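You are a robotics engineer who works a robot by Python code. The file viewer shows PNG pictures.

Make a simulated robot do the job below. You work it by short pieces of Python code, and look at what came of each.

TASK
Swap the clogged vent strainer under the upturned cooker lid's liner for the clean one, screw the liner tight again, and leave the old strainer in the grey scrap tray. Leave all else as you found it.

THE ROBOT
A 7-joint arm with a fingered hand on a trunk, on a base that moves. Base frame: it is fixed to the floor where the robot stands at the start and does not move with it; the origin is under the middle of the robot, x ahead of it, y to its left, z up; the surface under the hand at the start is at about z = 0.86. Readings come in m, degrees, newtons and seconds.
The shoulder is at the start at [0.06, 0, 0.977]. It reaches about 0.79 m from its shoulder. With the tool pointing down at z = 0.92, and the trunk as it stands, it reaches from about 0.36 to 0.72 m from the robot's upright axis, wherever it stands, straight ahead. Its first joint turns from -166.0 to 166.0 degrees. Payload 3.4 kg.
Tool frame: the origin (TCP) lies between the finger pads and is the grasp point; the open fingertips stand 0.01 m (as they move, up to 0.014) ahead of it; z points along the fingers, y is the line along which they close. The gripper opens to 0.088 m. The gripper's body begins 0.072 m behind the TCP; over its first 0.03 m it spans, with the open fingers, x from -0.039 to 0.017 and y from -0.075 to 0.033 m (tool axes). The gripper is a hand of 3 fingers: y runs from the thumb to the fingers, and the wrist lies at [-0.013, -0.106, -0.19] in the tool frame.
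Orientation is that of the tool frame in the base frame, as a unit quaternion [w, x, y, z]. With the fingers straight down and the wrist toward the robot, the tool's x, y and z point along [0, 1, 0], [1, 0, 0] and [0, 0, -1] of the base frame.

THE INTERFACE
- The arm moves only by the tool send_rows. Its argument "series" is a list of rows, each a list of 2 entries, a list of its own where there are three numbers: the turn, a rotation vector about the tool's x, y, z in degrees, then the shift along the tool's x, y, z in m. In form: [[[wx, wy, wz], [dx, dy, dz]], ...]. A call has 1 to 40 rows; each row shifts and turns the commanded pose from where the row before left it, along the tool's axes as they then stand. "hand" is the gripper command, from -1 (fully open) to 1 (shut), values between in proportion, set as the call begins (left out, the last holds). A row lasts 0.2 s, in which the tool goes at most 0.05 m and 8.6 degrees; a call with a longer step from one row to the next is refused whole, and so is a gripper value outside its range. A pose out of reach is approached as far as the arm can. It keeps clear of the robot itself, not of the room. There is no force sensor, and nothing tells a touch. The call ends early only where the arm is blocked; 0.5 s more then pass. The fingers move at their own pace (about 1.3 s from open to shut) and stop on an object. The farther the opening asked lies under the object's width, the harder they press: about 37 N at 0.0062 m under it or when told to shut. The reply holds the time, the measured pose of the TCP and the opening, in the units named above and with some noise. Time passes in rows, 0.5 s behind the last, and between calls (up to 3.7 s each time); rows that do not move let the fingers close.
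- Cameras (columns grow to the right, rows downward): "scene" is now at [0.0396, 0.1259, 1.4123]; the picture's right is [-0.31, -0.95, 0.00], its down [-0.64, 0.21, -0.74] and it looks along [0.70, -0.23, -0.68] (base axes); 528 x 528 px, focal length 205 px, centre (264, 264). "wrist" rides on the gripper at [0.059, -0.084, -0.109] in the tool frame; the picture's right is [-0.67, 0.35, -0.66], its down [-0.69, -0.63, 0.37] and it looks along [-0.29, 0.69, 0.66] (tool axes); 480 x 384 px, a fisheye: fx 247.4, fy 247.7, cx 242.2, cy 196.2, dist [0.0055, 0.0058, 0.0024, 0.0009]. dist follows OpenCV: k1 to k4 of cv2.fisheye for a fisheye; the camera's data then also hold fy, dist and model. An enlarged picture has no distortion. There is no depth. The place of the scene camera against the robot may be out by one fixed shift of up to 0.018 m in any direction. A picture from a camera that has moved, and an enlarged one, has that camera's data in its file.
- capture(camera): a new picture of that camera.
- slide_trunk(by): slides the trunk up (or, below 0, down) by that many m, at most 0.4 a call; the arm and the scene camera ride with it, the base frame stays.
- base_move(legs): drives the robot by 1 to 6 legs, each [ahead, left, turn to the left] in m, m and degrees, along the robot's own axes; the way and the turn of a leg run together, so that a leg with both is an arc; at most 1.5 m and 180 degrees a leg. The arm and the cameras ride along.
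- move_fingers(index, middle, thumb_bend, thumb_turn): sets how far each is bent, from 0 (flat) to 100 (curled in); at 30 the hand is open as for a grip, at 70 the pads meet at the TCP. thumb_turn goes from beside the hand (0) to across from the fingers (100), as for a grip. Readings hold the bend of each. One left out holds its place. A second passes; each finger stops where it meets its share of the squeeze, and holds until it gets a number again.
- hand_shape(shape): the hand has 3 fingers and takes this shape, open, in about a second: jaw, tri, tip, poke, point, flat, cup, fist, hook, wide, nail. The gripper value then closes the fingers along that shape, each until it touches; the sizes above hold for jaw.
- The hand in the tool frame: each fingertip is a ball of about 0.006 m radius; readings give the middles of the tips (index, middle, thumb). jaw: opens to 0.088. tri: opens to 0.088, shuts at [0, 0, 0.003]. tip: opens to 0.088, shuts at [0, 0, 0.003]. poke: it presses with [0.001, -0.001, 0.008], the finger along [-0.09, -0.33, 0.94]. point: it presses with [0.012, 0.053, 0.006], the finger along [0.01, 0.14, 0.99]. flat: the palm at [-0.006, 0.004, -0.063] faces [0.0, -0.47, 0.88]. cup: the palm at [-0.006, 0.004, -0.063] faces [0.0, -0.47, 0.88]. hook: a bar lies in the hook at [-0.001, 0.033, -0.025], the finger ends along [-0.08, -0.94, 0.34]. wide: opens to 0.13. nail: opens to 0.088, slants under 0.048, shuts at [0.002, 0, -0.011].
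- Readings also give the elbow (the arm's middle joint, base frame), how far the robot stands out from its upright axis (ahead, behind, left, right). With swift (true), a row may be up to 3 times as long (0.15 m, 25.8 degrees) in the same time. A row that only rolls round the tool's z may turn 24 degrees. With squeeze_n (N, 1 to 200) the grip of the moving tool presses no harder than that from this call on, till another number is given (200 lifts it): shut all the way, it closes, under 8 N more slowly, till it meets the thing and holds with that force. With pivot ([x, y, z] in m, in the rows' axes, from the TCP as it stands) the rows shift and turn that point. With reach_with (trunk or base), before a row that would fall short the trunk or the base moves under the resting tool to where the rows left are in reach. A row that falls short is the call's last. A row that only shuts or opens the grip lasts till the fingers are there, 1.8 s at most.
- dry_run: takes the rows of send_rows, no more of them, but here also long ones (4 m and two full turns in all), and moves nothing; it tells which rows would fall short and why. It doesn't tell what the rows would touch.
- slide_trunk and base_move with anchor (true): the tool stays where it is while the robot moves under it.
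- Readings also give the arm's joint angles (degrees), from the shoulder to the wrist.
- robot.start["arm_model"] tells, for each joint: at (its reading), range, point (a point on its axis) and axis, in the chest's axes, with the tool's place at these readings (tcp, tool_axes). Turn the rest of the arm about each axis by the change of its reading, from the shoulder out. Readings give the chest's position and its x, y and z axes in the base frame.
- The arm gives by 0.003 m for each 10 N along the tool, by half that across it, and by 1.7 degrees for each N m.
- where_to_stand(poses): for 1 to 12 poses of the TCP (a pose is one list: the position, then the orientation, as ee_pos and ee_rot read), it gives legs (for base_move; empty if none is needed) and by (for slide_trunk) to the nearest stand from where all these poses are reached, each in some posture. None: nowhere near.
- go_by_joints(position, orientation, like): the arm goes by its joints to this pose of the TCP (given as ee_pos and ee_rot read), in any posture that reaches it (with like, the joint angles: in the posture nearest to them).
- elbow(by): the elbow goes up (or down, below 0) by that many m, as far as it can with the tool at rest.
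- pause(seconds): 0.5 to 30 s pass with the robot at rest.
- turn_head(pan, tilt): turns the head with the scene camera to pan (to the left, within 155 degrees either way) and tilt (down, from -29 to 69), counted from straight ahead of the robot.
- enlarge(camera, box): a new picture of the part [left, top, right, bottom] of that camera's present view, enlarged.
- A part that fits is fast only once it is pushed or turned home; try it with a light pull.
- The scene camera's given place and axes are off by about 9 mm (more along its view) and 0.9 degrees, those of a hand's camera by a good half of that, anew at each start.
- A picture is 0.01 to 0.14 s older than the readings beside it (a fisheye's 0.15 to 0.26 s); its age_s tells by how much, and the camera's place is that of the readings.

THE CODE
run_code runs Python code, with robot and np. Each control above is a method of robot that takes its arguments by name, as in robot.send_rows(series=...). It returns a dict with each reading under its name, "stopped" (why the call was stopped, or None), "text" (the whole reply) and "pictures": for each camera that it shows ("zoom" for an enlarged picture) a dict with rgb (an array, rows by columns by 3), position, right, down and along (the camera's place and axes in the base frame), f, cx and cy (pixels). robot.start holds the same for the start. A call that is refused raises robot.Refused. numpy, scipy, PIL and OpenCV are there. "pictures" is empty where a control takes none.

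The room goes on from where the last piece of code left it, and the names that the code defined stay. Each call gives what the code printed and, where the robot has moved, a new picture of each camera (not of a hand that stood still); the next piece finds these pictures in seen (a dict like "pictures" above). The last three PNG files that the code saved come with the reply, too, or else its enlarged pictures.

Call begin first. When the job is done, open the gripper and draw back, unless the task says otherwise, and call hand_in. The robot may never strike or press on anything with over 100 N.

Request:
begin()

```text
The code runs in /workdir/runs/start0.
time_s: 0.0
ee_pos: [0.4159, -0.0514, 1.1568]
ee_rot: [-0.001, 0.707, 0.707, 0.0]
gripper_width: 0.0872
shape: jaw
bend: [30.0, 30.0, 30.0, 97.0]
fingertips: [[0.0048, 0.0492, 0.0022], [-0.0095, 0.0499, 0.0025], [-0.0002, -0.05, 0.0011]]
joint angles: [6.3, -14.8, -6.2, 90.5, 6.5, 68.1, -13.3]
elbow: [0.0273, -0.0019, 1.2379]
trunk travel left (down, up): [-0.45, 0.14]
robot x, y, heading: [0.0008, -0.0021, -0.4]
stands out: [0.481, 0.245, 0.24, 0.237]
chest position: [-0.0001, 0.0013, 0.9759]
chest axes: [[1.0, 0.0, 0.0006], [0.0, 1.0, -0.0005], [-0.0006, 0.0005, 1.0]]
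head pan, tilt: [-18.0, 42.7]
at 0 s; pictures: scene, wrist
```

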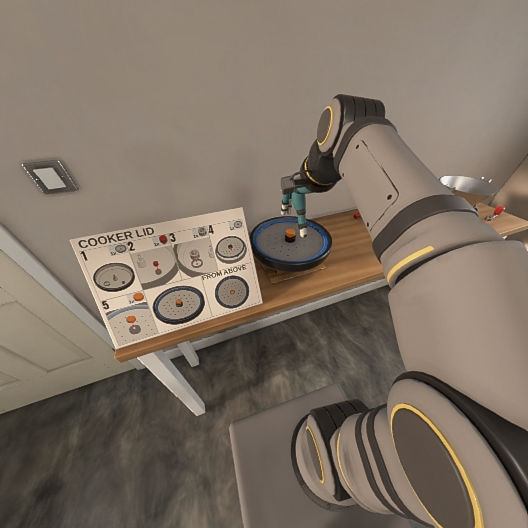

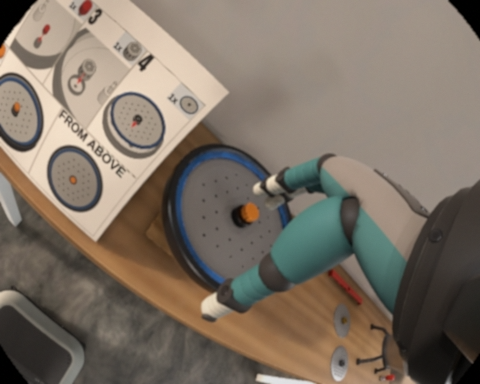

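```python
from PIL import Image
print(robot.start.keys())
print(robot.start['arm_model'])
def save(r,name,cam='zoom'):
    Image.fromarray(r['pictures'][cam]['rgb']).save(name)
r=robot.enlarge(camera='scene',box=[65,195,270,360]); save(r,'a.png')
print(r['text'])
r=robot.enlarge(camera='scene',box=[235,190,365,310]); save(r,'b.png')
r=robot.enlarge(camera='wrist',box=[0,0,240,240]); save(r,'c.png')
```

```text
dict_keys(['stopped', 'text', 'time_s', 'ee_pos', 'ee_rot', 'gripper_width', 'shape', 'bend', 'fingertips', 'joint angles', 'elbow', 'trunk travel left (down, up)', 'robot x, y, heading', 'stands out', 'chest position', 'chest axes', 'head pan, tilt', 'pictures', 'arm_model'])
{'at': [6.25, -14.78, -6.22, 90.49, 6.55, 68.08, -13.26], 'range': [[-164.0, 164.0], [-84.0, 118.0], [-147.0, 147.0], [2.0, 147.0], [-164.0, 164.0], [-115.0, 115.0], [-172.0, 172.0]], 'point': [[0.0605, -0.0004, -0.1532], [0.0606, -0.0005, 0.0003], [0.0408, 0.0017, 0.0759], [0.0271, -0.0006, 0.2608], [0.1127, -0.0209, 0.3183], [0.3125, -0.0658, 0.37], [0.3546, -0.0658, 0.314]], 'axis': [[-0.0006, 0.0005, -1.0], [0.1089, 0.994, 0.0004], [-0.2531, 0.0274, 0.9671], [0.2125, 0.9768, 0.028], [0.946, -0.2128, 0.2447], [0.1832, 0.9733, 0.1383], [0.6014, 0.0004, -0.7989]], 'slides': [False, False, False, False, False, False, False], 'tcp': [0.4183, -0.0531, 0.1801], 'tool_axes': [[0.0, 1.0, 0.0005], [1.0, 0.0, -0.0005], [-0.0005, 0.0005, -1.0]]}
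2.58 times; it has an f, cx and cy of its own
at 0 s; pictures: a.png, b.png, c.png
```

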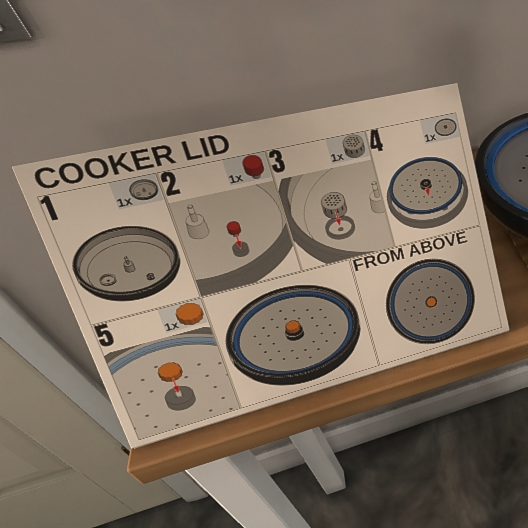

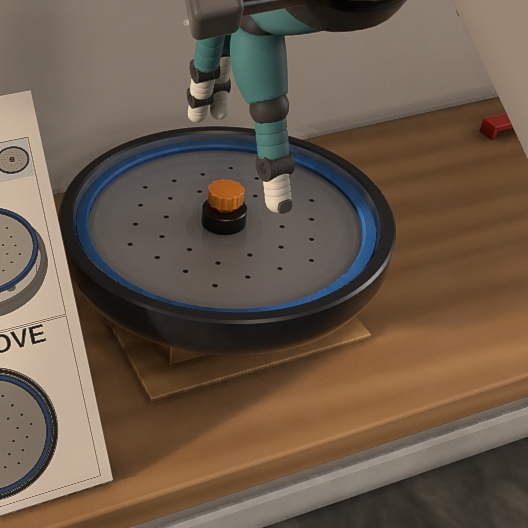

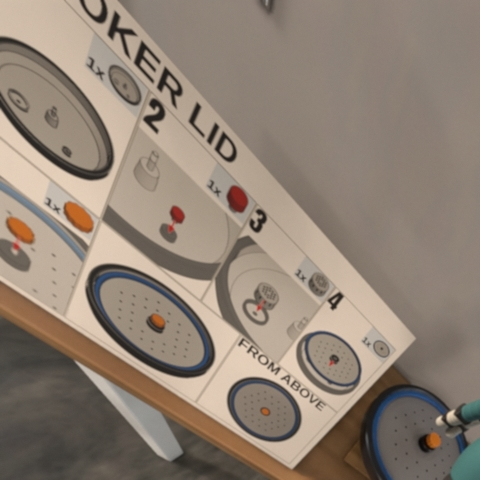

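```python
r=robot.enlarge(camera='scene',box=[125,228,215,318]); save(r,'a.png')
r=robot.enlarge(camera='scene',box=[170,215,260,305]); save(r,'b.png')
r=robot.enlarge(camera='scene',box=[80,245,180,345]); save(r,'c.png')
```

```text
at 0 s; pictures: a.png, b.png, c.png
```

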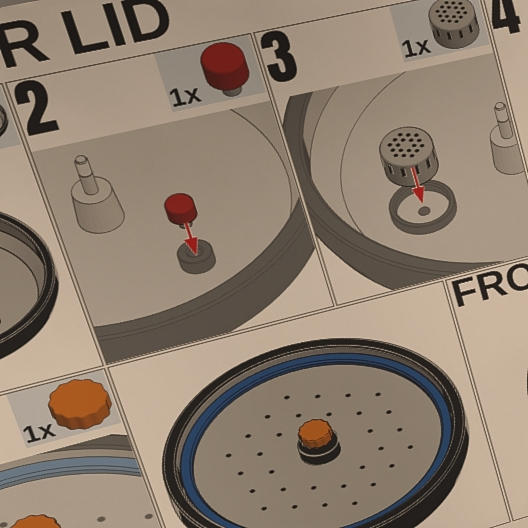

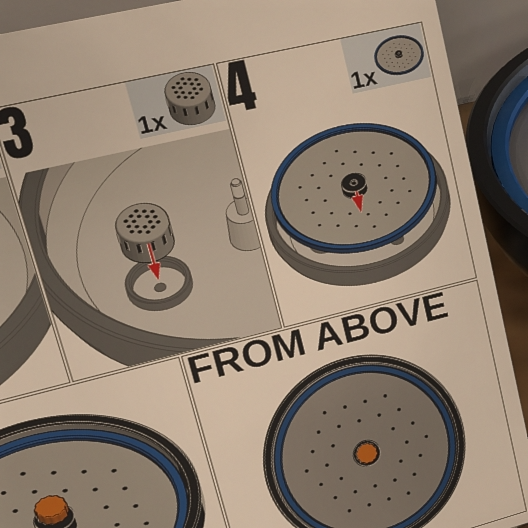

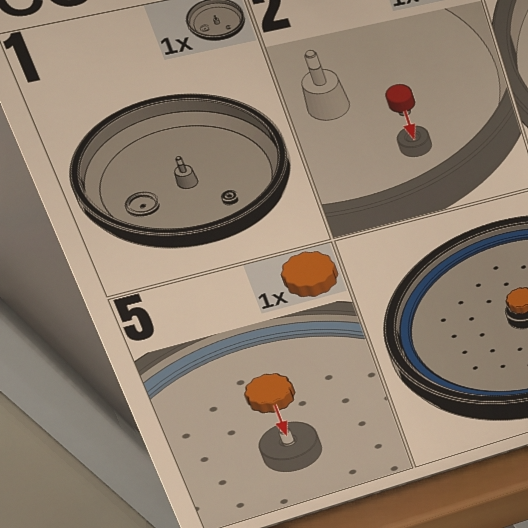

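```python
import numpy as np, cv2
from scipy.spatial.transform import Rotation as R
def q2R(q): return R.from_quat([q[1],q[2],q[3],q[0]]).as_matrix()
def R2q(M):
    q=R.from_matrix(M).as_quat(); return [q[3],q[0],q[1],q[2]]
for k,v in robot.start['pictures'].items():
    print(k,{a:b for a,b in v.items() if a!='rgb'})
r=robot.enlarge(camera='wrist',box=[280,234,430,384]); save(r,'a.png')
print({a:b for a,b in r['pictures']['zoom'].items() if a!='rgb'})
r=robot.enlarge(camera='scene',box=[420,150,528,258]); save(r,'b.png')
```

```text
scene {'position': array([0.0396, 0.1259, 1.4123]), 'right': array([-3.094e-01, -9.509e-01,  2.000e-04]), 'down': array([-0.6444,  0.2095, -0.7354]), 'along': array([ 0.6993, -0.2277, -0.6776]), 'f': 204.9, 'cx': 264.0, 'cy': 264.0, 'age_s': 0.046}
wrist {'position': array([0.3335, 0.0068, 1.2668]), 'right': array([ 0.3467, -0.6693,  0.6571]), 'down': array([-0.6297, -0.6853, -0.3658]), 'along': array([ 0.6952, -0.2869, -0.6591]), 'f': 247.4, 'cx': 242.2, 'cy': 196.2, 'fy': 247.7, 'dist': array([0.0055, 0.0058, 0.0024, 0.0009]), 'model': 'fisheye', 'age_s': 0.196}
{'position': array([0.3335, 0.0068, 1.2668]), 'right': array([ 0.3467, -0.6693,  0.6571]), 'down': array([-0.6297, -0.6853, -0.3658]), 'along': array([ 0.6952, -0.2869, -0.6591]), 'f': 440.6, 'cx': -68.5, 'cy': -68.3, 'age_s': 0.196}
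at 0 s; pictures: a.png, b.png
```

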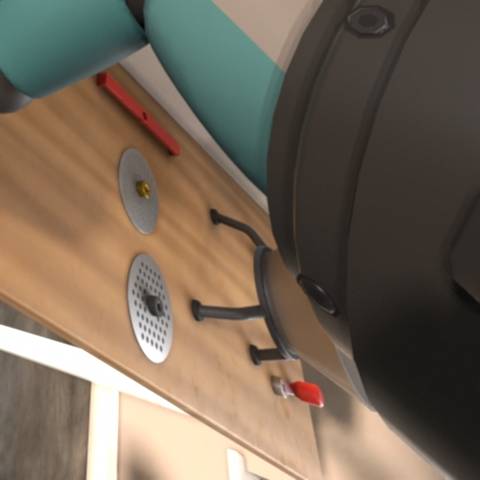

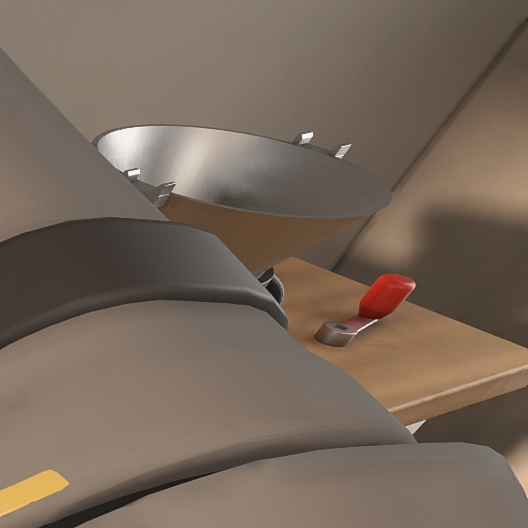

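```python
ims=[]
for pan,tilt in [(60,35),(130,30),(-70,30),(-140,30)]:
    r=robot.turn_head(pan=pan,tilt=tilt)
    ims.append(r['pictures']['scene']['rgb'])
Image.fromarray(np.vstack([np.hstack(ims[:2]),np.hstack(ims[2:])])).save('a.png')
print(r['text'])
```

```text
Traceback (most recent call last):
  File "code4", line 5, in <module>
    ims.append(r['pictures']['scene']['rgb'])
               ~~~~~~~~~~~~~^^^^^^^^^
KeyError: 'scene'
at 2 s; pictures: scene, wrist
```

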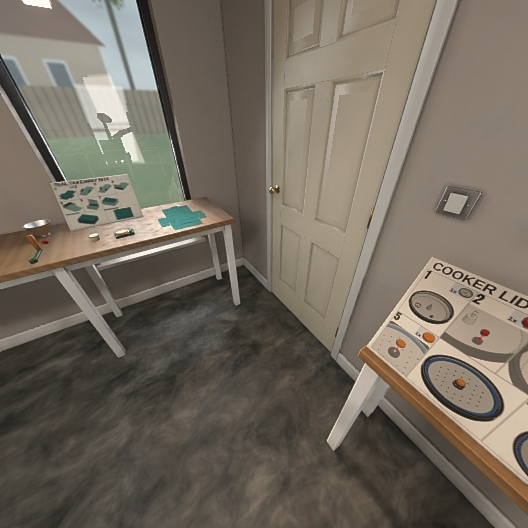

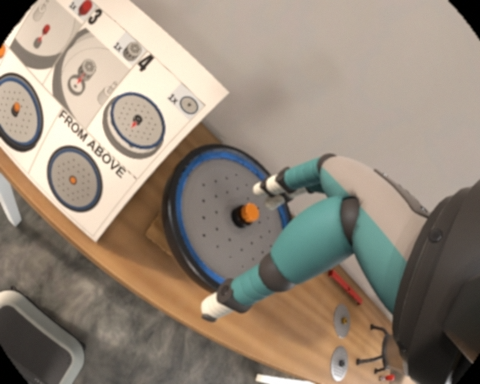

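```python
ims=[]
for pan,tilt in [(100,25),(150,25),(-80,25),(-145,25)]:
    robot.turn_head(pan=pan,tilt=tilt)
    r=robot.capture(camera='scene')
    ims.append(r['pictures']['scene']['rgb'])
Image.fromarray(np.vstack([np.hstack(ims[:2]),np.hstack(ims[2:])])).save('a.png')
print(r['text'])
```

```text
taken
at 10 s; pictures: scene, wrist, a.png
```

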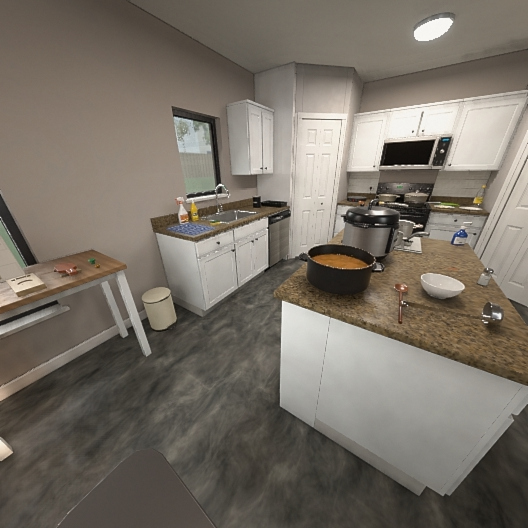

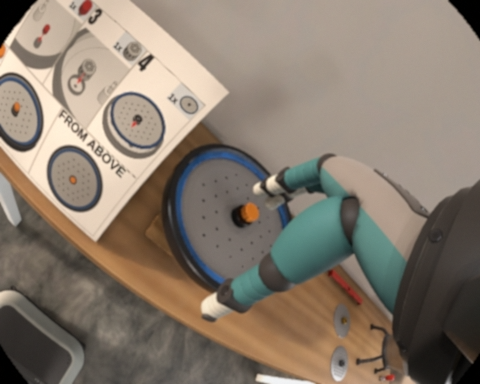

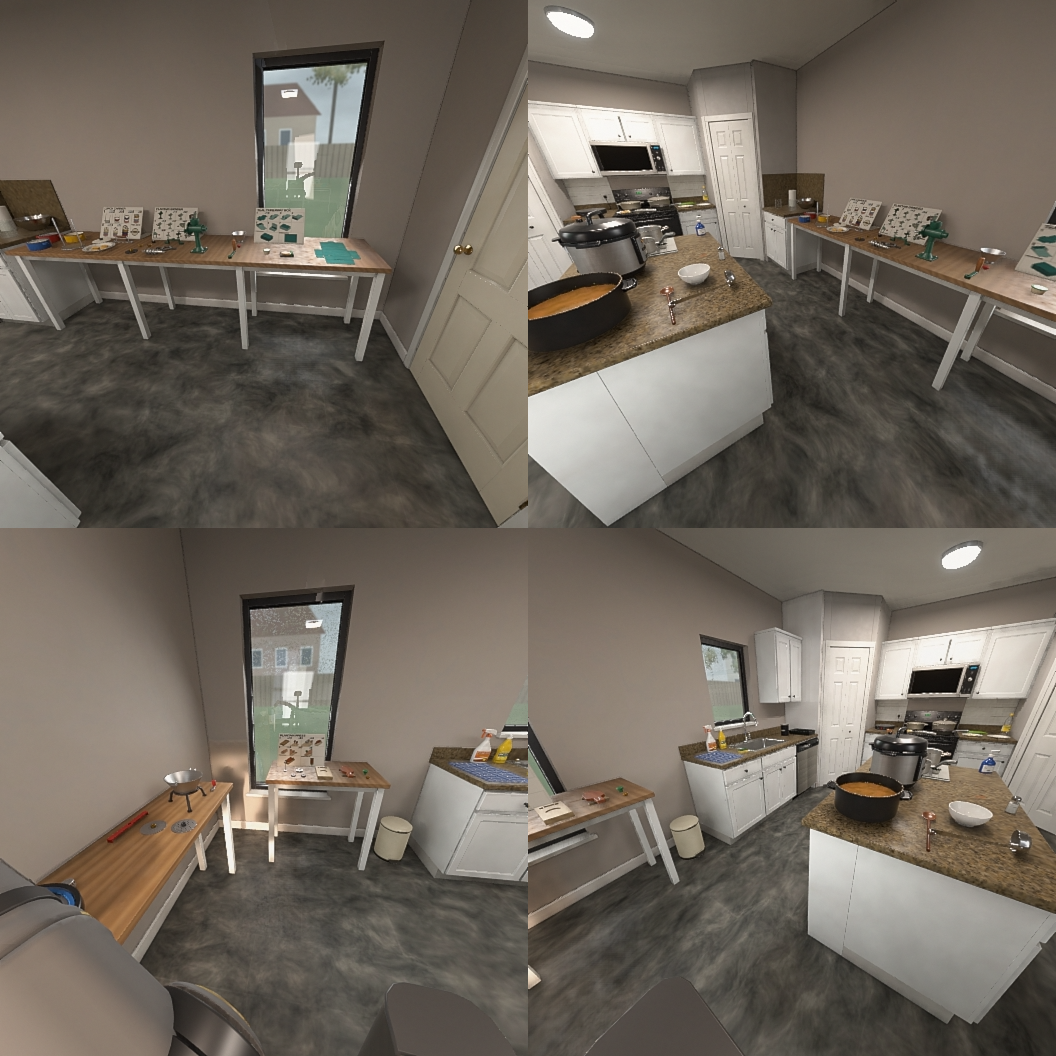

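```python
def zoom(cam,box):
    return robot.enlarge(camera=cam,box=box)['pictures']['zoom']
def grid(ims,name,n=2):
    h=max(i.shape[0] for i in ims); w=max(i.shape[1] for i in ims)
    rows=(len(ims)+n-1)//n
    G=np.zeros((rows*h,n*w,3),np.uint8)
    for k,i in enumerate(ims):
        G[(k//n)*h:(k//n)*h+i.shape[0],(k%n)*w:(k%n)*w+i.shape[1]]=i
    Image.fromarray(G).save(name)
robot.turn_head(pan=-80,tilt=25)
grid([zoom('scene',b)['rgb'] for b in [[255,190,385,300],[90,220,240,340],[420,180,528,290],[0,280,140,420]]],'a.png')
robot.turn_head(pan=110,tilt=20)
c=robot.capture(camera='scene')['pictures']['scene']
grid([zoom('scene',b)['rgb'] for b in [[30,200,140,310],[120,200,230,310],[210,200,320,310],[300,200,430,330]]],'b.png')
```

```text
at 15 s; pictures: scene, wrist, a.png, b.png
```

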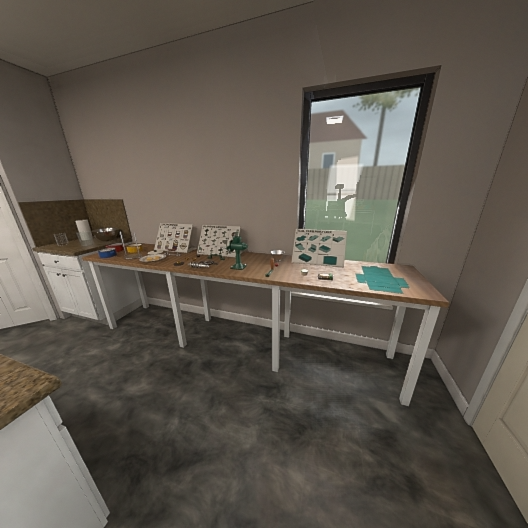

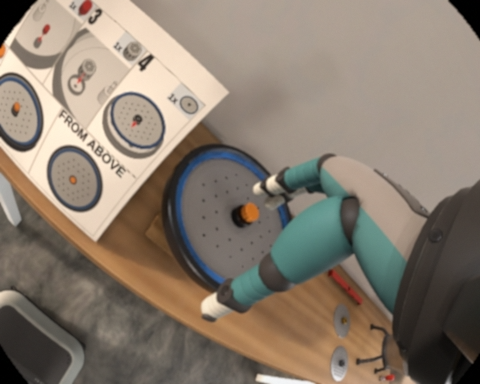

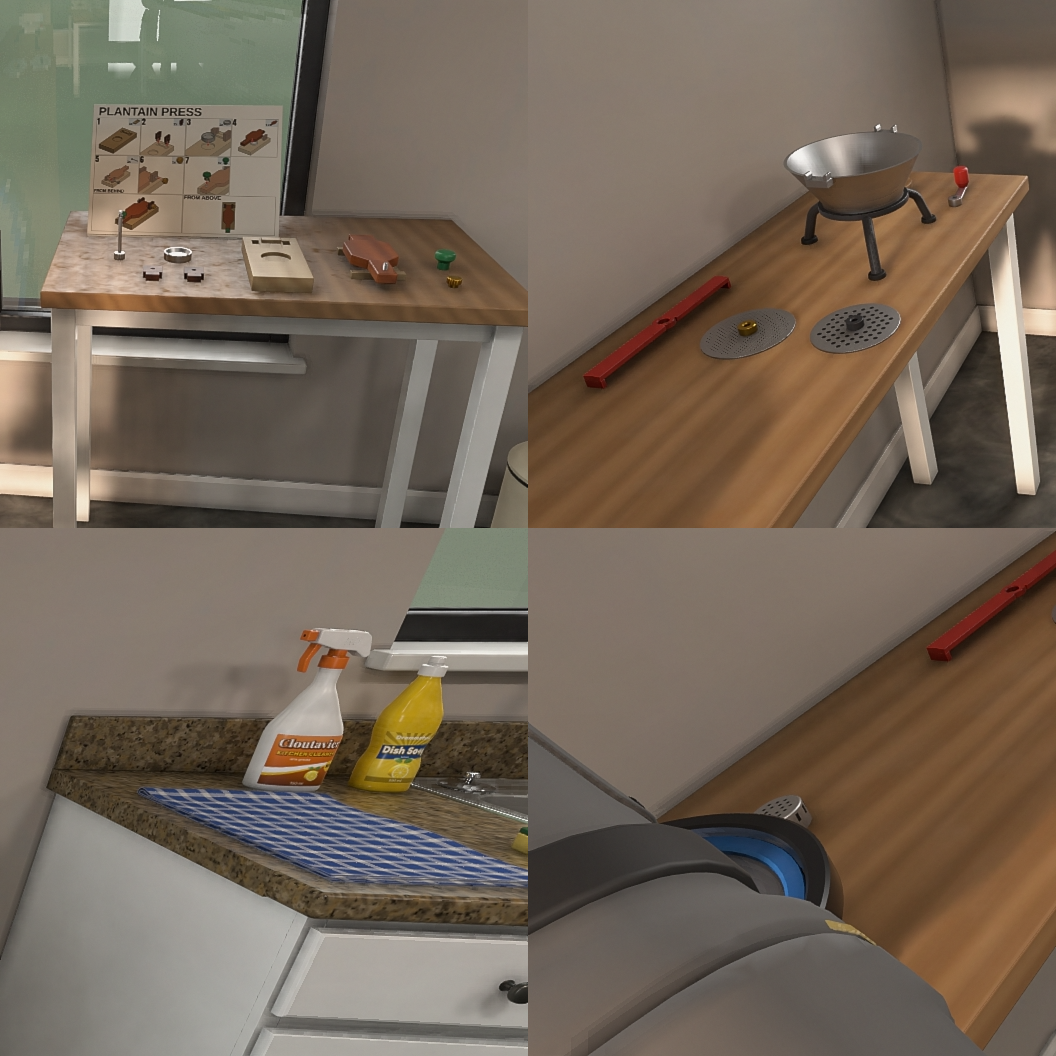

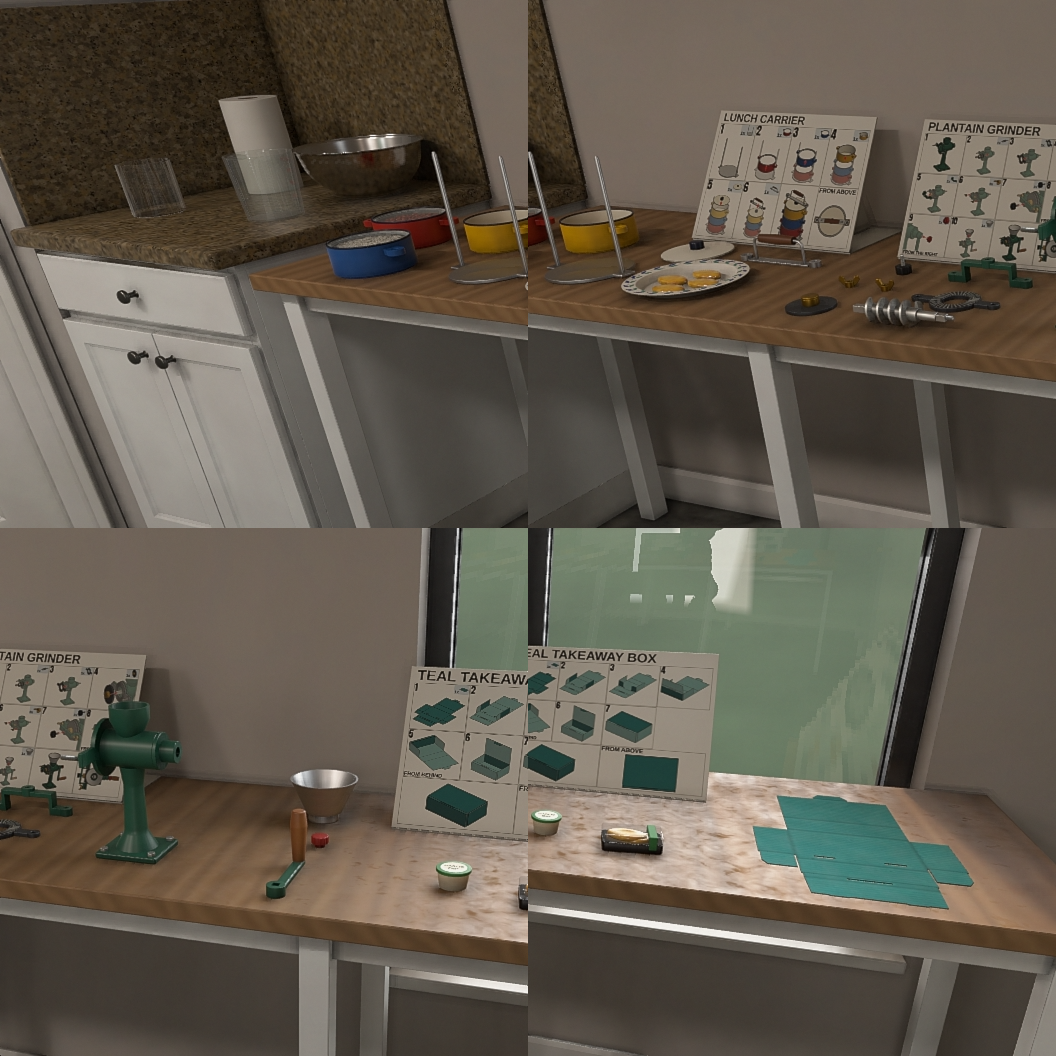

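```python
S={'r':None}
def upd(r):
    S['r']=r; S['p']=np.array(r['ee_pos']); S['R']=q2R(r['ee_rot']); return r
def st(r=None):
    r=r or S['r']
    M=q2R(r['ee_rot'])
    print('pos',np.round(r['ee_pos'],4),'z',np.round(M[:,2],3),'yaw_y %.1f'%np.degrees(np.arctan2(M[1,1],M[0,1])),'w',r['gripper_width'],'bend',r['bend'],'J',r['joint angles'],'stop',r['stopped'])
def mkrows(p0,R0,p1,R1,step=0.03,astep=7.0,nmin=1):
    rv=R.from_matrix(R0.T@R1).as_rotvec()
    n=int(max(nmin,np.ceil(np.linalg.norm(p1-p0)/step),np.ceil(np.degrees(np.linalg.norm(rv))/astep)))
    rows=[];Rc=R0.copy()
    for i in range(n):
        d=Rc.T@((p1-p0)/n)
        rows.append([list(map(float,np.degrees(rv)/n)),list(map(float,d))])
        Rc=Rc@R.from_rotvec(rv/n).as_matrix()
    return rows
def goto(p,Rm=None,step=0.03,astep=7.0,nmin=1,quiet=False,**kw):
    p=np.array(p,float); Rm=S['R'] if Rm is None else Rm
    rows=mkrows(S['p'],S['R'],p,Rm,step,astep,nmin)
    for i in range(0,len(rows),40):
        r=upd(robot.send_rows(series=rows[i:i+40],**kw))
        if r['stopped']: break
    if not quiet: st()
    return r
def Rdown(yaw):
    # yaw of the tool y axis in base frame
    a=np.radians(yaw); y=np.array([np.cos(a),np.sin(a),0]); z=np.array([0,0,-1.]); return np.c_[np.cross(y,z),y,z]
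upd(robot.turn_head(pan=-15,tilt=45)); st()
print(S['r']['text'])
r=goto([0.42,-0.30,1.16],Rdown(0))
print(r['text'])
```

```text
pos [ 0.4159 -0.0514  1.1567] z [ 0.001 -0.001 -1.   ] yaw_y 0.0 w 0.0872 bend [30.0, 30.0, 30.0, 97.0] J [6.3, -14.8, -6.2, 90.6, 6.5, 68.0, -13.3] stop None
time_s: 17.8
ee_pos: [0.4159, -0.0514, 1.1567]
ee_rot: [0.001, 0.707, 0.707, 0.0]
gripper_width: 0.0872
shape: jaw
bend: [30.0, 30.0, 30.0, 97.0]
fingertips: [[0.0048, 0.0492, 0.0022], [-0.0095, 0.0499, 0.0025], [-0.0002, -0.05, 0.0011]]
joint angles: [6.3, -14.8, -6.2, 90.6, 6.5, 68.0, -13.3]
elbow: [0.0273, -0.0019, 1.2379]
trunk travel left (down, up): [-0.45, 0.14]
robot x, y, heading: [0.0008, -0.0021, -0.4]
stands out: [0.481, 0.245, 0.24, 0.237]
chest position: [-0.0001, 0.0013, 0.9759]
chest axes: [[1.0, 0.0, 0.0006], [0.0, 1.0, -0.0005], [-0.0006, 0.0005, 1.0]]
head pan, tilt: [-15.0, 44.9]
pos [ 0.4225 -0.3009  1.1603] z [-0.001  0.001 -1.   ] yaw_y 0.0 w 0.0873 bend [30.0, 30.0, 30.0, 97.0] J [33.1, 23.4, -30.8, 47.4, 43.0, 89.4, -51.3] stop None
time_s: 20.4
ee_pos: [0.4225, -0.3009, 1.1603]
ee_rot: [-0.001, 0.707, 0.707, 0.0]
gripper_width: 0.0873
shape: jaw
bend: [30.0, 30.0, 30.0, 97.0]
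fingertips: [[0.0048, 0.0492, 0.0022], [-0.0095, 0.0499, 0.0025], [-0.0002, -0.05, 0.0011]]
joint angles: [33.1, 23.4, -30.8, 47.4, 43.0, 89.4, -51.3]
elbow: [0.1606, -0.085, 1.2057]
joints allow a turn about the tool's z of: [110.0, -10.0]
trunk travel left (down, up): [-0.45, 0.14]
robot x, y, heading: [0.0008, -0.0021, -0.4]
stands out: [0.486, 0.245, 0.239, 0.363]
chest position: [0.0001, 0.0008, 0.9759]
chest axes: [[1.0, 0.0, 0.0004], [0.0, 1.0, 0.0], [-0.0004, 0.0, 1.0]]
head pan, tilt: [-15.0, 44.9]
at 20 s; pictures: scene, wrist
```

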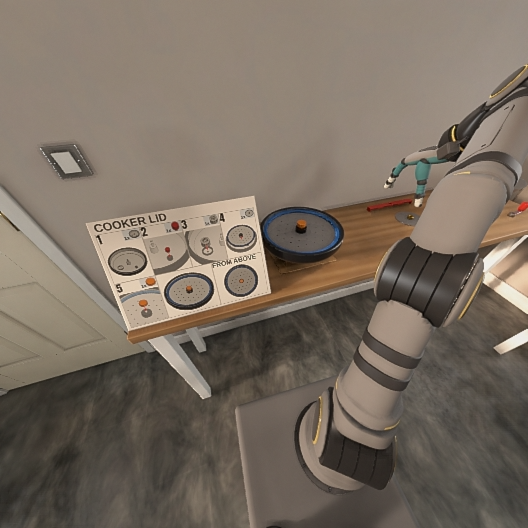

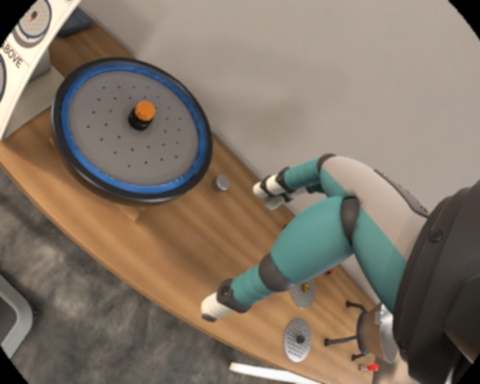

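```python
V={}
V['w1']=seen['wrist']; V['s1']=seen['scene']
V['w1a']=zoom('wrist',[0,0,140,140]); V['w1b']=zoom('wrist',[180,140,260,220]); V['w1c']=zoom('wrist',[40,45,220,225]); V['s1a']=zoom('scene',[255,185,355,285])
grid([V[k]['rgb'] for k in ['w1a','w1b','w1c','s1a']],'a.png')
```

```text
at 20 s; pictures: a.png
```

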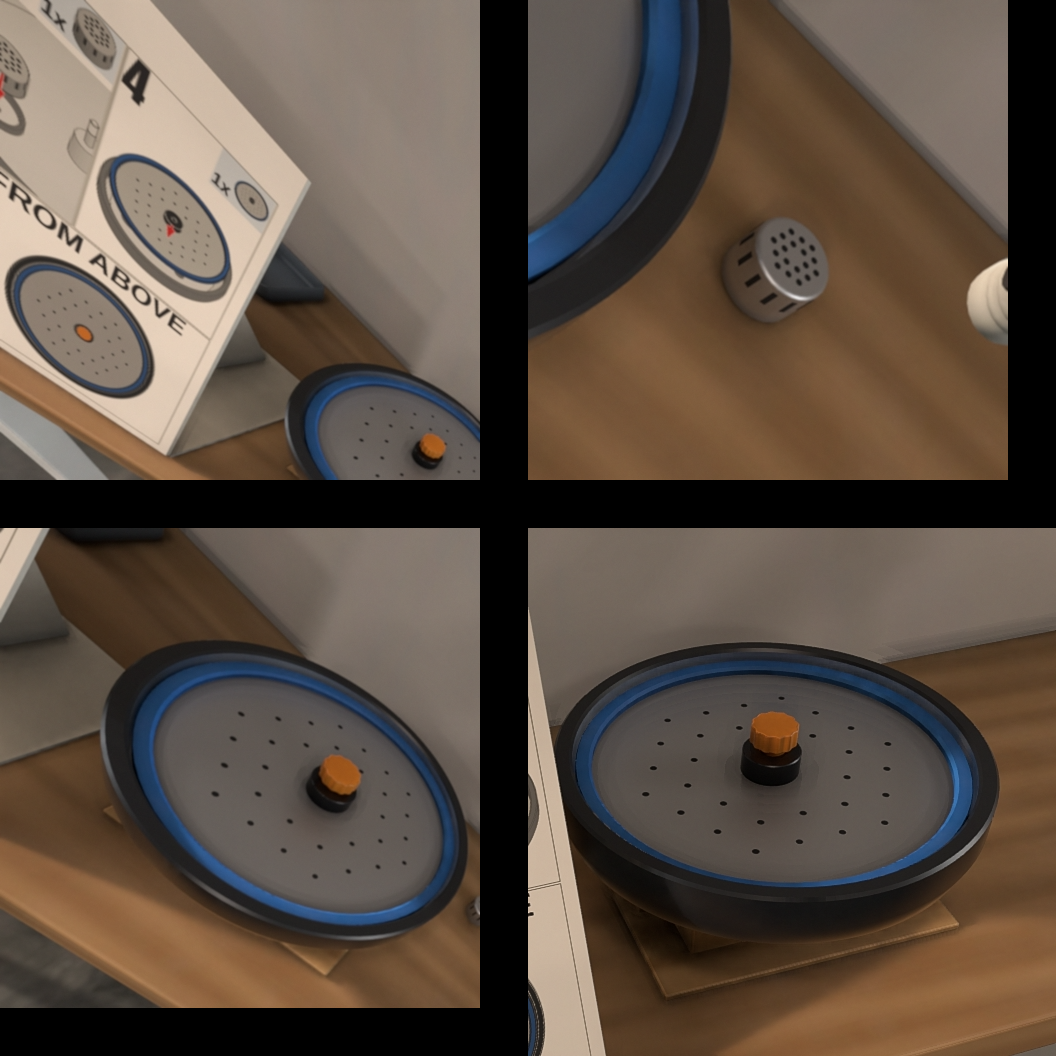

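```python
def ray(c,u,v):
    if c.get('model')=='fisheye':
        K=np.array([[c['f'],0,c['cx']],[0,c['fy'],c['cy']],[0,0,1]])
        xd=(u-c['cx'])/c['f']; yd=(v-c['cy'])/c['fy']; td=np.hypot(xd,yd); t=td; k=c['dist']
        for _ in range(20): t=td/(1+k[0]*t**2+k[1]*t**4+k[2]*t**6+k[3]*t**8)
        s=np.sin(t)/max(td,1e-9); d=np.array([xd*s,yd*s,np.cos(t)])
    else:
        d=np.array([(u-c['cx'])/c['f'],(v-c['cy'])/c['f'],1.])
    D=d[0]*np.array(c['right'])+d[1]*np.array(c['down'])+d[2]*np.array(c['along'])
    return np.array(c['position']),D/np.linalg.norm(D)
def proj(c,P):
    P=np.atleast_2d(P)-np.array(c['position']); x=P@c['right'];y=P@c['down'];z=P@c['along']
    if c.get('model')=='fisheye':
        rr=np.hypot(x,y); t=np.arctan2(rr,z); k=c['dist']; td=t*(1+k[0]*t**2+k[1]*t**4+k[2]*t**6+k[3]*t**8)
        return np.c_[c['cx']+c['f']*td*x/rr,c['cy']+c['fy']*td*y/rr]
    return np.c_[c['cx']+c['f']*x/z,c['cy']+c['f']*y/z]
def tri(obs):
    A=np.zeros((3,3));b=np.zeros(3);rs=[ray(*o) for o in obs]
    for o,d in rs:
        M=np.eye(3)-np.outer(d,d);A+=M;b+=M@o
    P=np.linalg.solve(A,b)
    return np.round(P,4),[round(float(np.linalg.norm(np.cross(P-o,d))),4) for o,d in rs]
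def onz(c,u,v,z):
    o,d=ray(c,u,v); return np.round(o+d*(z-o[2])/d[2],4)
w0=robot.start['pictures']['wrist']; s0=robot.start['pictures']['scene']
print('nut',tri([(V['w1c'],341,245),(V['s1a'],247,195),(w0,251,212)]))
print('nut w',tri([(V['w1c'],341,245),(w0,251,212)]))
print('sheet TR',tri([(V['w1a'],309,182),(w0,228,92),(V['s1'],256,196)]))
print('sheet BR',tri([(V['w1a'],166,455),(w0,96,241),(V['s1'],271,294)]))
print('plate corner',tri([(V['w1c'],327,446),(V['s1a'],430,396)]))
for n,(u,v) in dict(tl=(130,336),front=(380,277),back=(360,205),sheetBL=(127,331)).items(): print(n,onz(V['s1'],u,v,0.78),onz(V['s1'],u,v,0.86))
```

```text
nut (array([ 0.6073, -0.1504,  0.9966]), [0.001, 0.0103, 0.011])
nut w (array([ 0.6216, -0.1464,  0.9819]), [0.0003, 0.0003])
sheet TR (array([0.5846, 0.0147, 1.1271]), [0.0028, 0.008, 0.0064])
sheet BR (array([0.4409, 0.0099, 0.8605]), [0.0053, 0.0079, 0.0131])
plate corner (array([ 0.5063, -0.2646,  0.8876]), [0.0101, 0.0101])
tl [0.4434 0.4684 0.78  ] [0.3919 0.4254 0.86  ]
front [ 0.4526 -0.4704  0.78  ] [ 0.3999 -0.3938  0.86  ]
back [ 0.9892 -0.7313  0.78  ] [ 0.8682 -0.6215  0.86  ]
sheetBL [0.4646 0.4811 0.78  ] [0.4104 0.4365 0.86  ]
at 20 s; pictures: none, as the robot has not moved
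```

```python
for u,v in [(400,128),(527,102)]: print('back',onz(V['s1a'],u,v,0.86))
for u,v in [(250,5),(470,225)]: print('back w',onz(V['w1b'],u,v,0.86))
print('strainer top',onz(V['w1b'],264,260,0.88))
print('tray corner',onz(V['w1a'],325,295,0.87))
print('sheet TL',onz(V['s1'],86,223,1.127), onz(V['s1'],256,196,1.127))
upd(robot.slide_trunk(by=0.12)); st()
goto([0.45,-0.1,1.28],Rdown(0))
V['w2']=robot.capture(camera='wrist')['pictures']['wrist']
goto([0.58,0.05,1.27],Rdown(15))
print(S['r']['text'])
```

```text
back [ 0.869  -0.4498  0.86  ]
back [ 0.8818 -0.5988  0.86  ]
back w [ 0.8643 -0.2851  0.86  ]
back w [ 0.874  -0.4334  0.86  ]
strainer top [ 0.735 -0.352  0.88 ]
tray corner [0.8055 0.2018 0.87  ]
sheet TL [0.5608 0.4398 1.127 ] [0.5892 0.0076 1.127 ]
pos [ 0.4205 -0.3006  1.2788] z [-0.001  0.001 -1.   ] yaw_y 0.0 w 0.0873 bend [30.0, 30.0, 30.0, 97.0] J [32.8, 23.3, -31.1, 47.8, 43.1, 89.3, -51.4] stop None
pos [ 0.4503 -0.0982  1.2811] z [ 0.001  0.001 -1.   ] yaw_y -0.0 w 0.0873 bend [30.0, 30.0, 30.0, 97.0] J [2.7, -4.6, -17.0, 79.5, 11.3, 70.0, -20.7] stop None
pos [0.5801 0.0476 1.2703] z [ 0.001 -0.006 -1.   ] yaw_y 15.0 w 0.0873 bend [30.0, 30.0, 30.0, 97.0] J [-5.5, 26.0, -8.3, 42.7, 13.2, 75.6, -14.9] stop None
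time_s: 27.3
ee_pos: [0.5801, 0.0476, 1.2703]
ee_rot: [0.002, 0.609, 0.793, -0.002]
gripper_width: 0.0873
shape: jaw
bend: [30.0, 30.0, 30.0, 97.0]
fingertips: [[0.0048, 0.0492, 0.0022], [-0.0095, 0.0499, 0.0025], [-0.0002, -0.05, 0.0011]]
joint angles: [-5.5, 26.0, -8.3, 42.7, 13.2, 75.6, -14.9]
elbow: [0.202, 0.0075, 1.3153]
joints allow a turn about the tool's z of: [50.0, -20.0]
trunk travel left (down, up): [-0.57, 0.02]
robot x, y, heading: [0.0008, -0.0021, -0.4]
stands out: [0.646, 0.245, 0.24, 0.237]
chest position: [-0.0007, 0.0015, 1.0975]
chest axes: [[1.0, 0.0, 0.0002], [0.0, 1.0, -0.0006], [-0.0002, 0.0006, 1.0]]
head pan, tilt: [-15.0, 44.9]
at 27 s; pictures: scene, wrist
```

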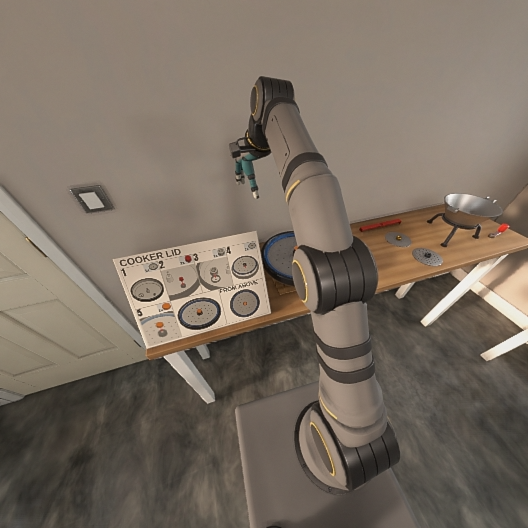

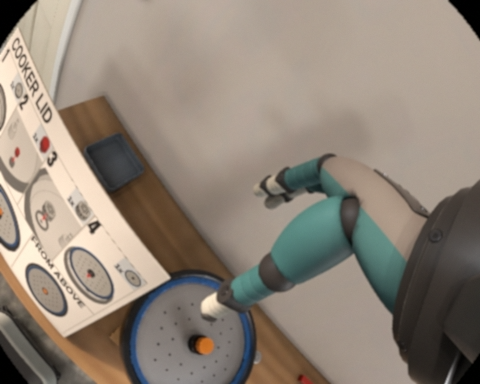

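```python
V['w3']=seen['wrist']
V['w3a']=zoom('wrist',[45,80,185,220])
Image.fromarray(V['w3a']['rgb']).save('a.png')
for u,v in [(85,148),(120,132),(145,171),(110,194)]: print(onz(V['w3'],u,v,0.88))
print('table corner',onz(V['w3'],105,96,0.86))
print('sheet TR',tri([(V['w1a'],309,182),(w0,228,92),(V['w3'],170,279)]))
print('sheet TL',onz(V['w3'],18,27,1.12))
print('nut',tri([(V['w1c'],341,245),(w0,251,212),(V['w3'],206,346)]))
```

```text
[0.7019 0.3192 0.88  ]
[0.8058 0.3261 0.88  ]
[0.8088 0.2064 0.88  ]
[0.6991 0.1966 0.88  ]
table corner [0.8341 0.4586 0.86  ]
sheet TR (array([0.5976, 0.0245, 1.1186]), [0.0004, 0.0009, 0.0007])
sheet TL [0.5761 0.45   1.12  ]
nut (array([ 0.6245, -0.146 ,  0.979 ]), [0.0007, 0.0018, 0.0014])
at 27 s; pictures: a.png
```

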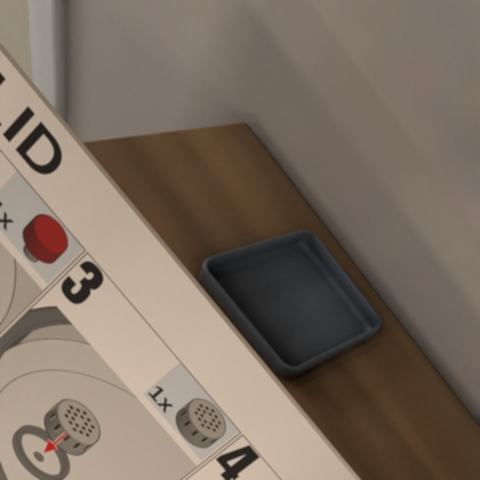

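```python
AM=robot.start['arm_model']
at=np.array(AM['at']);rng=np.array(AM['range']);PT=np.array(AM['point']);AX=np.array(AM['axis']);AX/=np.linalg.norm(AX,axis=1)[:,None]
T0=np.array(AM['tcp']);TA=np.array(AM['tool_axes']).T
def fk(q):
    Rm=np.eye(3);t=np.zeros(3);pts=[];axs=[]
    for i in range(7):
        p=Rm@PT[i]+t;a=Rm@AX[i];pts.append(p);axs.append(a)
        Ri=R.from_rotvec(a*np.radians(q[i]-at[i])).as_matrix()
        Rm=Ri@Rm;t=Ri@(t-p)+p
    return Rm@T0+t,Rm@TA,np.array(pts),np.array(axs)
p,M,pts,axs=fk(S['r']['joint angles']);print(p+S['r']['chest position'],S['p'],M.round(3))
def ik(p,M,q0,it=60):
    q=np.array(q0,float);mid=rng.mean(1);half=(rng[:,1]-rng[:,0])/2
    for k in range(it):
        pp,MM,pts,axs=fk(q)
        e=np.r_[p-pp,0.3*R.from_matrix(M@MM.T).as_rotvec()]
        if np.linalg.norm(e)<2e-4: break
        J=np.r_[np.cross(axs,pp-pts).T,0.3*axs.T]
        dq=J.T@np.linalg.solve(J@J.T+1e-4*np.eye(6),e)
        dq=np.degrees(dq);dq*=min(1,15/np.abs(dq).max())
        q=np.clip(q+dq,rng[:,0],rng[:,1])
    return q,np.linalg.norm(e)
for bx,by in [(0,0),(0.1,0),(0.15,0),(0.15,-0.1),(0.2,-0.1)]:
  for cz in [0.977,1.05,1.11]:
    P=np.array([0.624-bx,-0.146-by,0.975-cz]);q0,e=ik(P,Rdown(0),at)
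    out=[]
    for sg in (1,-1):
        q=q0;y=0
        while abs(y)<180:
            q2,e=ik(P,Rdown(y+sg*10),q)
            if e>1e-3 or np.abs(q2-q).max()>35:break
            q=q2;y+=sg*10
        out.append(y)
    print(bx,by,cz,out,q0.round())
```

```text
[0.58038287 0.04817096 1.27243598] [0.5801 0.0476 1.2703] [[-0.257  0.967  0.001]
 [ 0.967  0.257 -0.004]
 [-0.004  0.    -1.   ]]
0 0 0.977 [40, -80] [ 12.  34. -12.  65.  24.  48. -30.]
0 0 1.05 [50, -90] [ 12.  36. -10.  74.  29.  37. -37.]
0 0 1.11 [50, -100] [ 14.  41.  -8.  78.  34.  29. -43.]
0.1 0 0.977 [90, -130] [  9.  12. -17.  96.  28.  41. -40.]
0.1 0 1.05 [100, -150] [ 10.  17. -16. 104.  38.  31. -52.]
0.1 0 1.11 [110, -150] [ 14.  23. -11. 108.  51.  23. -66.]
0.15 0 0.977 [100, -150] [  7.   2. -21. 108.  27.  40. -43.]
0.15 0 1.05 [130, -170] [  6.   8. -22. 116.  41.  30. -59.]
0.15 0 1.11 [170, -180] [ 10.  15. -19. 119.  61.  23. -79.]
0.15 -0.1 0.977 [120, -140] [  4.  -5.  -6. 116.  10.  34. -17.]
0.15 -0.1 1.05 [180, -180] [  3.   0.  -8. 124.  19.  20. -26.]
0.15 -0.1 1.11 [180, 0] [  8.   8.  -3. 127.  41.  10. -49.]
0.2 -0.1 0.977 [140, -150] [  5. -16.  -7. 126.   9.  34. -18.]
0.2 -0.1 1.05 [180, -180] [  1. -10. -11. 135.  16.  20. -26.]
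0.2 -0.1 1.11 [180, 0] [-12.  -1. -25. 139.  50.   9. -60.]
at 27 s; pictures: none, as the robot has not moved
```

```python
goto([0.44,-0.08,1.27],Rdown(0))
r=upd(robot.base_move(legs=[[0.15,-0.10,0]])); print(r['text'])
r=upd(robot.slide_trunk(by=-0.07)); st()
upd(robot.turn_head(pan=-20,tilt=50))
```

```text
pos [ 0.442  -0.0801  1.2699] z [-0.003  0.008 -1.   ] yaw_y -0.1 w 0.0873 bend [30.0, 30.0, 30.0, 97.0] J [1.1, -8.8, -15.2, 86.1, 8.7, 67.0, -17.4] stop None
time_s: 31.1
ee_pos: [0.5914, -0.1808, 1.2689]
ee_rot: [-0.004, 0.708, 0.706, 0.002]
gripper_width: 0.0873
shape: jaw
bend: [30.0, 30.0, 30.0, 97.0]
fingertips: [[0.0048, 0.0492, 0.0022], [-0.0095, 0.0499, 0.0025], [-0.0002, -0.05, 0.0011]]
joint angles: [1.1, -8.9, -15.1, 86.3, 8.6, 66.9, -17.3]
elbow: [0.1999, -0.1069, 1.3598]
trunk travel left (down, up): [-0.57, 0.02]
robot x, y, heading: [0.1477, -0.0987, 0.1]
stands out: [0.505, 0.263, 0.262, 0.263]
chest position: [0.1489, -0.0997, 1.0963]
chest axes: [[1.0, 0.0, 0.0004], [0.0, 1.0, -0.0003], [-0.0004, 0.0003, 1.0]]
head pan, tilt: [-15.0, 44.9]
pos [ 0.5912 -0.18    1.1993] z [-0.003  0.008 -1.   ] yaw_y -0.2 w 0.0873 bend [30.0, 30.0, 30.0, 97.0] J [0.9, -8.9, -15.2, 86.1, 8.5, 67.1, -17.2] stop None
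at 34 s; pictures: scene, wrist
```

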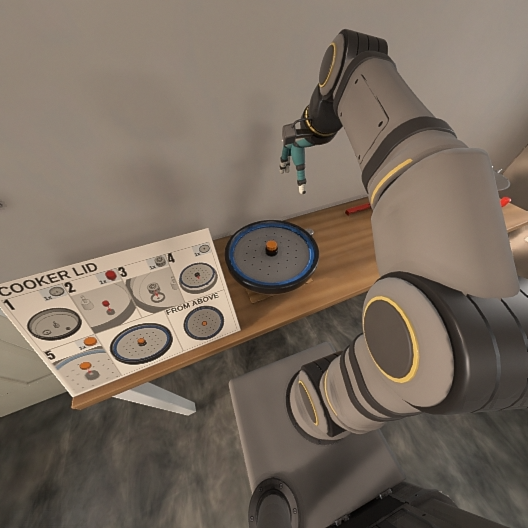

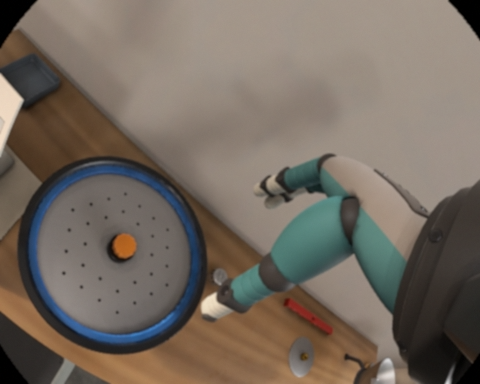

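```python
def look(P,half,cam='wrist',minpx=40):
    c=robot.capture(camera=cam)['pictures'][cam]
    uv=proj(c,np.array(P))[0]; d=np.linalg.norm(np.array(P)-c['position'])
    h=max(minpx,half/d*c['f']); H,W=c['rgb'].shape[:2]; h=min(h,H/2)
    u=np.clip(uv[0],h,W-h);v=np.clip(uv[1],h,H-h)
    z=zoom(cam,[int(round(u-h)),int(round(v-h)),int(round(u-h))+int(2*h),int(round(v-h))+int(2*h)])
    z['tp']=S['p'].copy();z['tR']=S['R'].copy();z['raw']=c
    return z
def settle(t=0.5): return upd(robot.pause(seconds=t))
N=np.array([0.6245,-0.146,0.979])
CAL=[]
for dp,yaw in [((0,-0.02,0.13),0),((0,0,0.06),-15),((0,0,0.06),30),((0.0,0,0.06),75),((0.0,0,0.06),115),((-0.04,0.02,0.13),90),((-0.05,-0.03,0.10),40)]:
    goto(N+dp,Rdown(yaw)); settle()
    CAL.append(look(N-[0,0,0.025],0.085))
grid([c['rgb'] for c in CAL],'a.png',3)
```

```text
pos [ 0.6224 -0.1669  1.1084] z [ 0.006 -0.006 -1.   ] yaw_y -0.3 w 0.0873 bend [30.0, 30.0, 30.0, 97.0] J [-0.2, -6.6, -13.2, 101.0, 8.3, 49.2, -16.8] stop None
pos [ 0.626  -0.1445  1.0408] z [-0.001  0.004 -1.   ] yaw_y -14.7 w 0.0873 bend [30.0, 30.0, 30.0, 97.0] J [0.7, -6.1, -4.8, 113.1, -9.5, 36.8, 14.9] stop None
pos [ 0.6249 -0.1456  1.0393] z [-0.     0.007 -1.   ] yaw_y 30.1 w 0.0873 bend [30.0, 30.0, 30.0, 97.0] J [0.0, 1.9, -19.0, 105.2, 35.9, 52.7, -66.0] stop None
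pos [ 0.6235 -0.146   1.0376] z [-0.001 -0.008 -1.   ] yaw_y 74.8 w 0.0873 bend [30.0, 30.0, 30.0, 97.0] J [7.6, 19.4, -16.5, 83.7, 41.6, 85.5, -104.7] stop None
pos [ 0.6258 -0.1474  1.0393] z [ 0.001 -0.004 -1.   ] yaw_y 115.0 w 0.0873 bend [30.0, 30.0, 30.0, 97.0] J [10.6, 35.7, -9.7, 59.0, 33.1, 110.8, -129.9] stop None
pos [ 0.5839 -0.1267  1.1086] z [ 0.002  0.    -1.   ] yaw_y 90.0 w 0.0873 bend [30.0, 30.0, 30.0, 97.0] J [8.9, 14.7, -12.5, 76.7, 38.2, 101.7, -107.7] stop None
pos [ 0.5733 -0.1749  1.0796] z [-0.003  0.008 -1.   ] yaw_y 39.9 w 0.0873 bend [30.0, 30.0, 30.0, 97.0] J [10.4, -3.7, -16.6, 103.6, 35.7, 68.4, -77.0] stop None
at 49 s; pictures: scene, wrist, a.png
```

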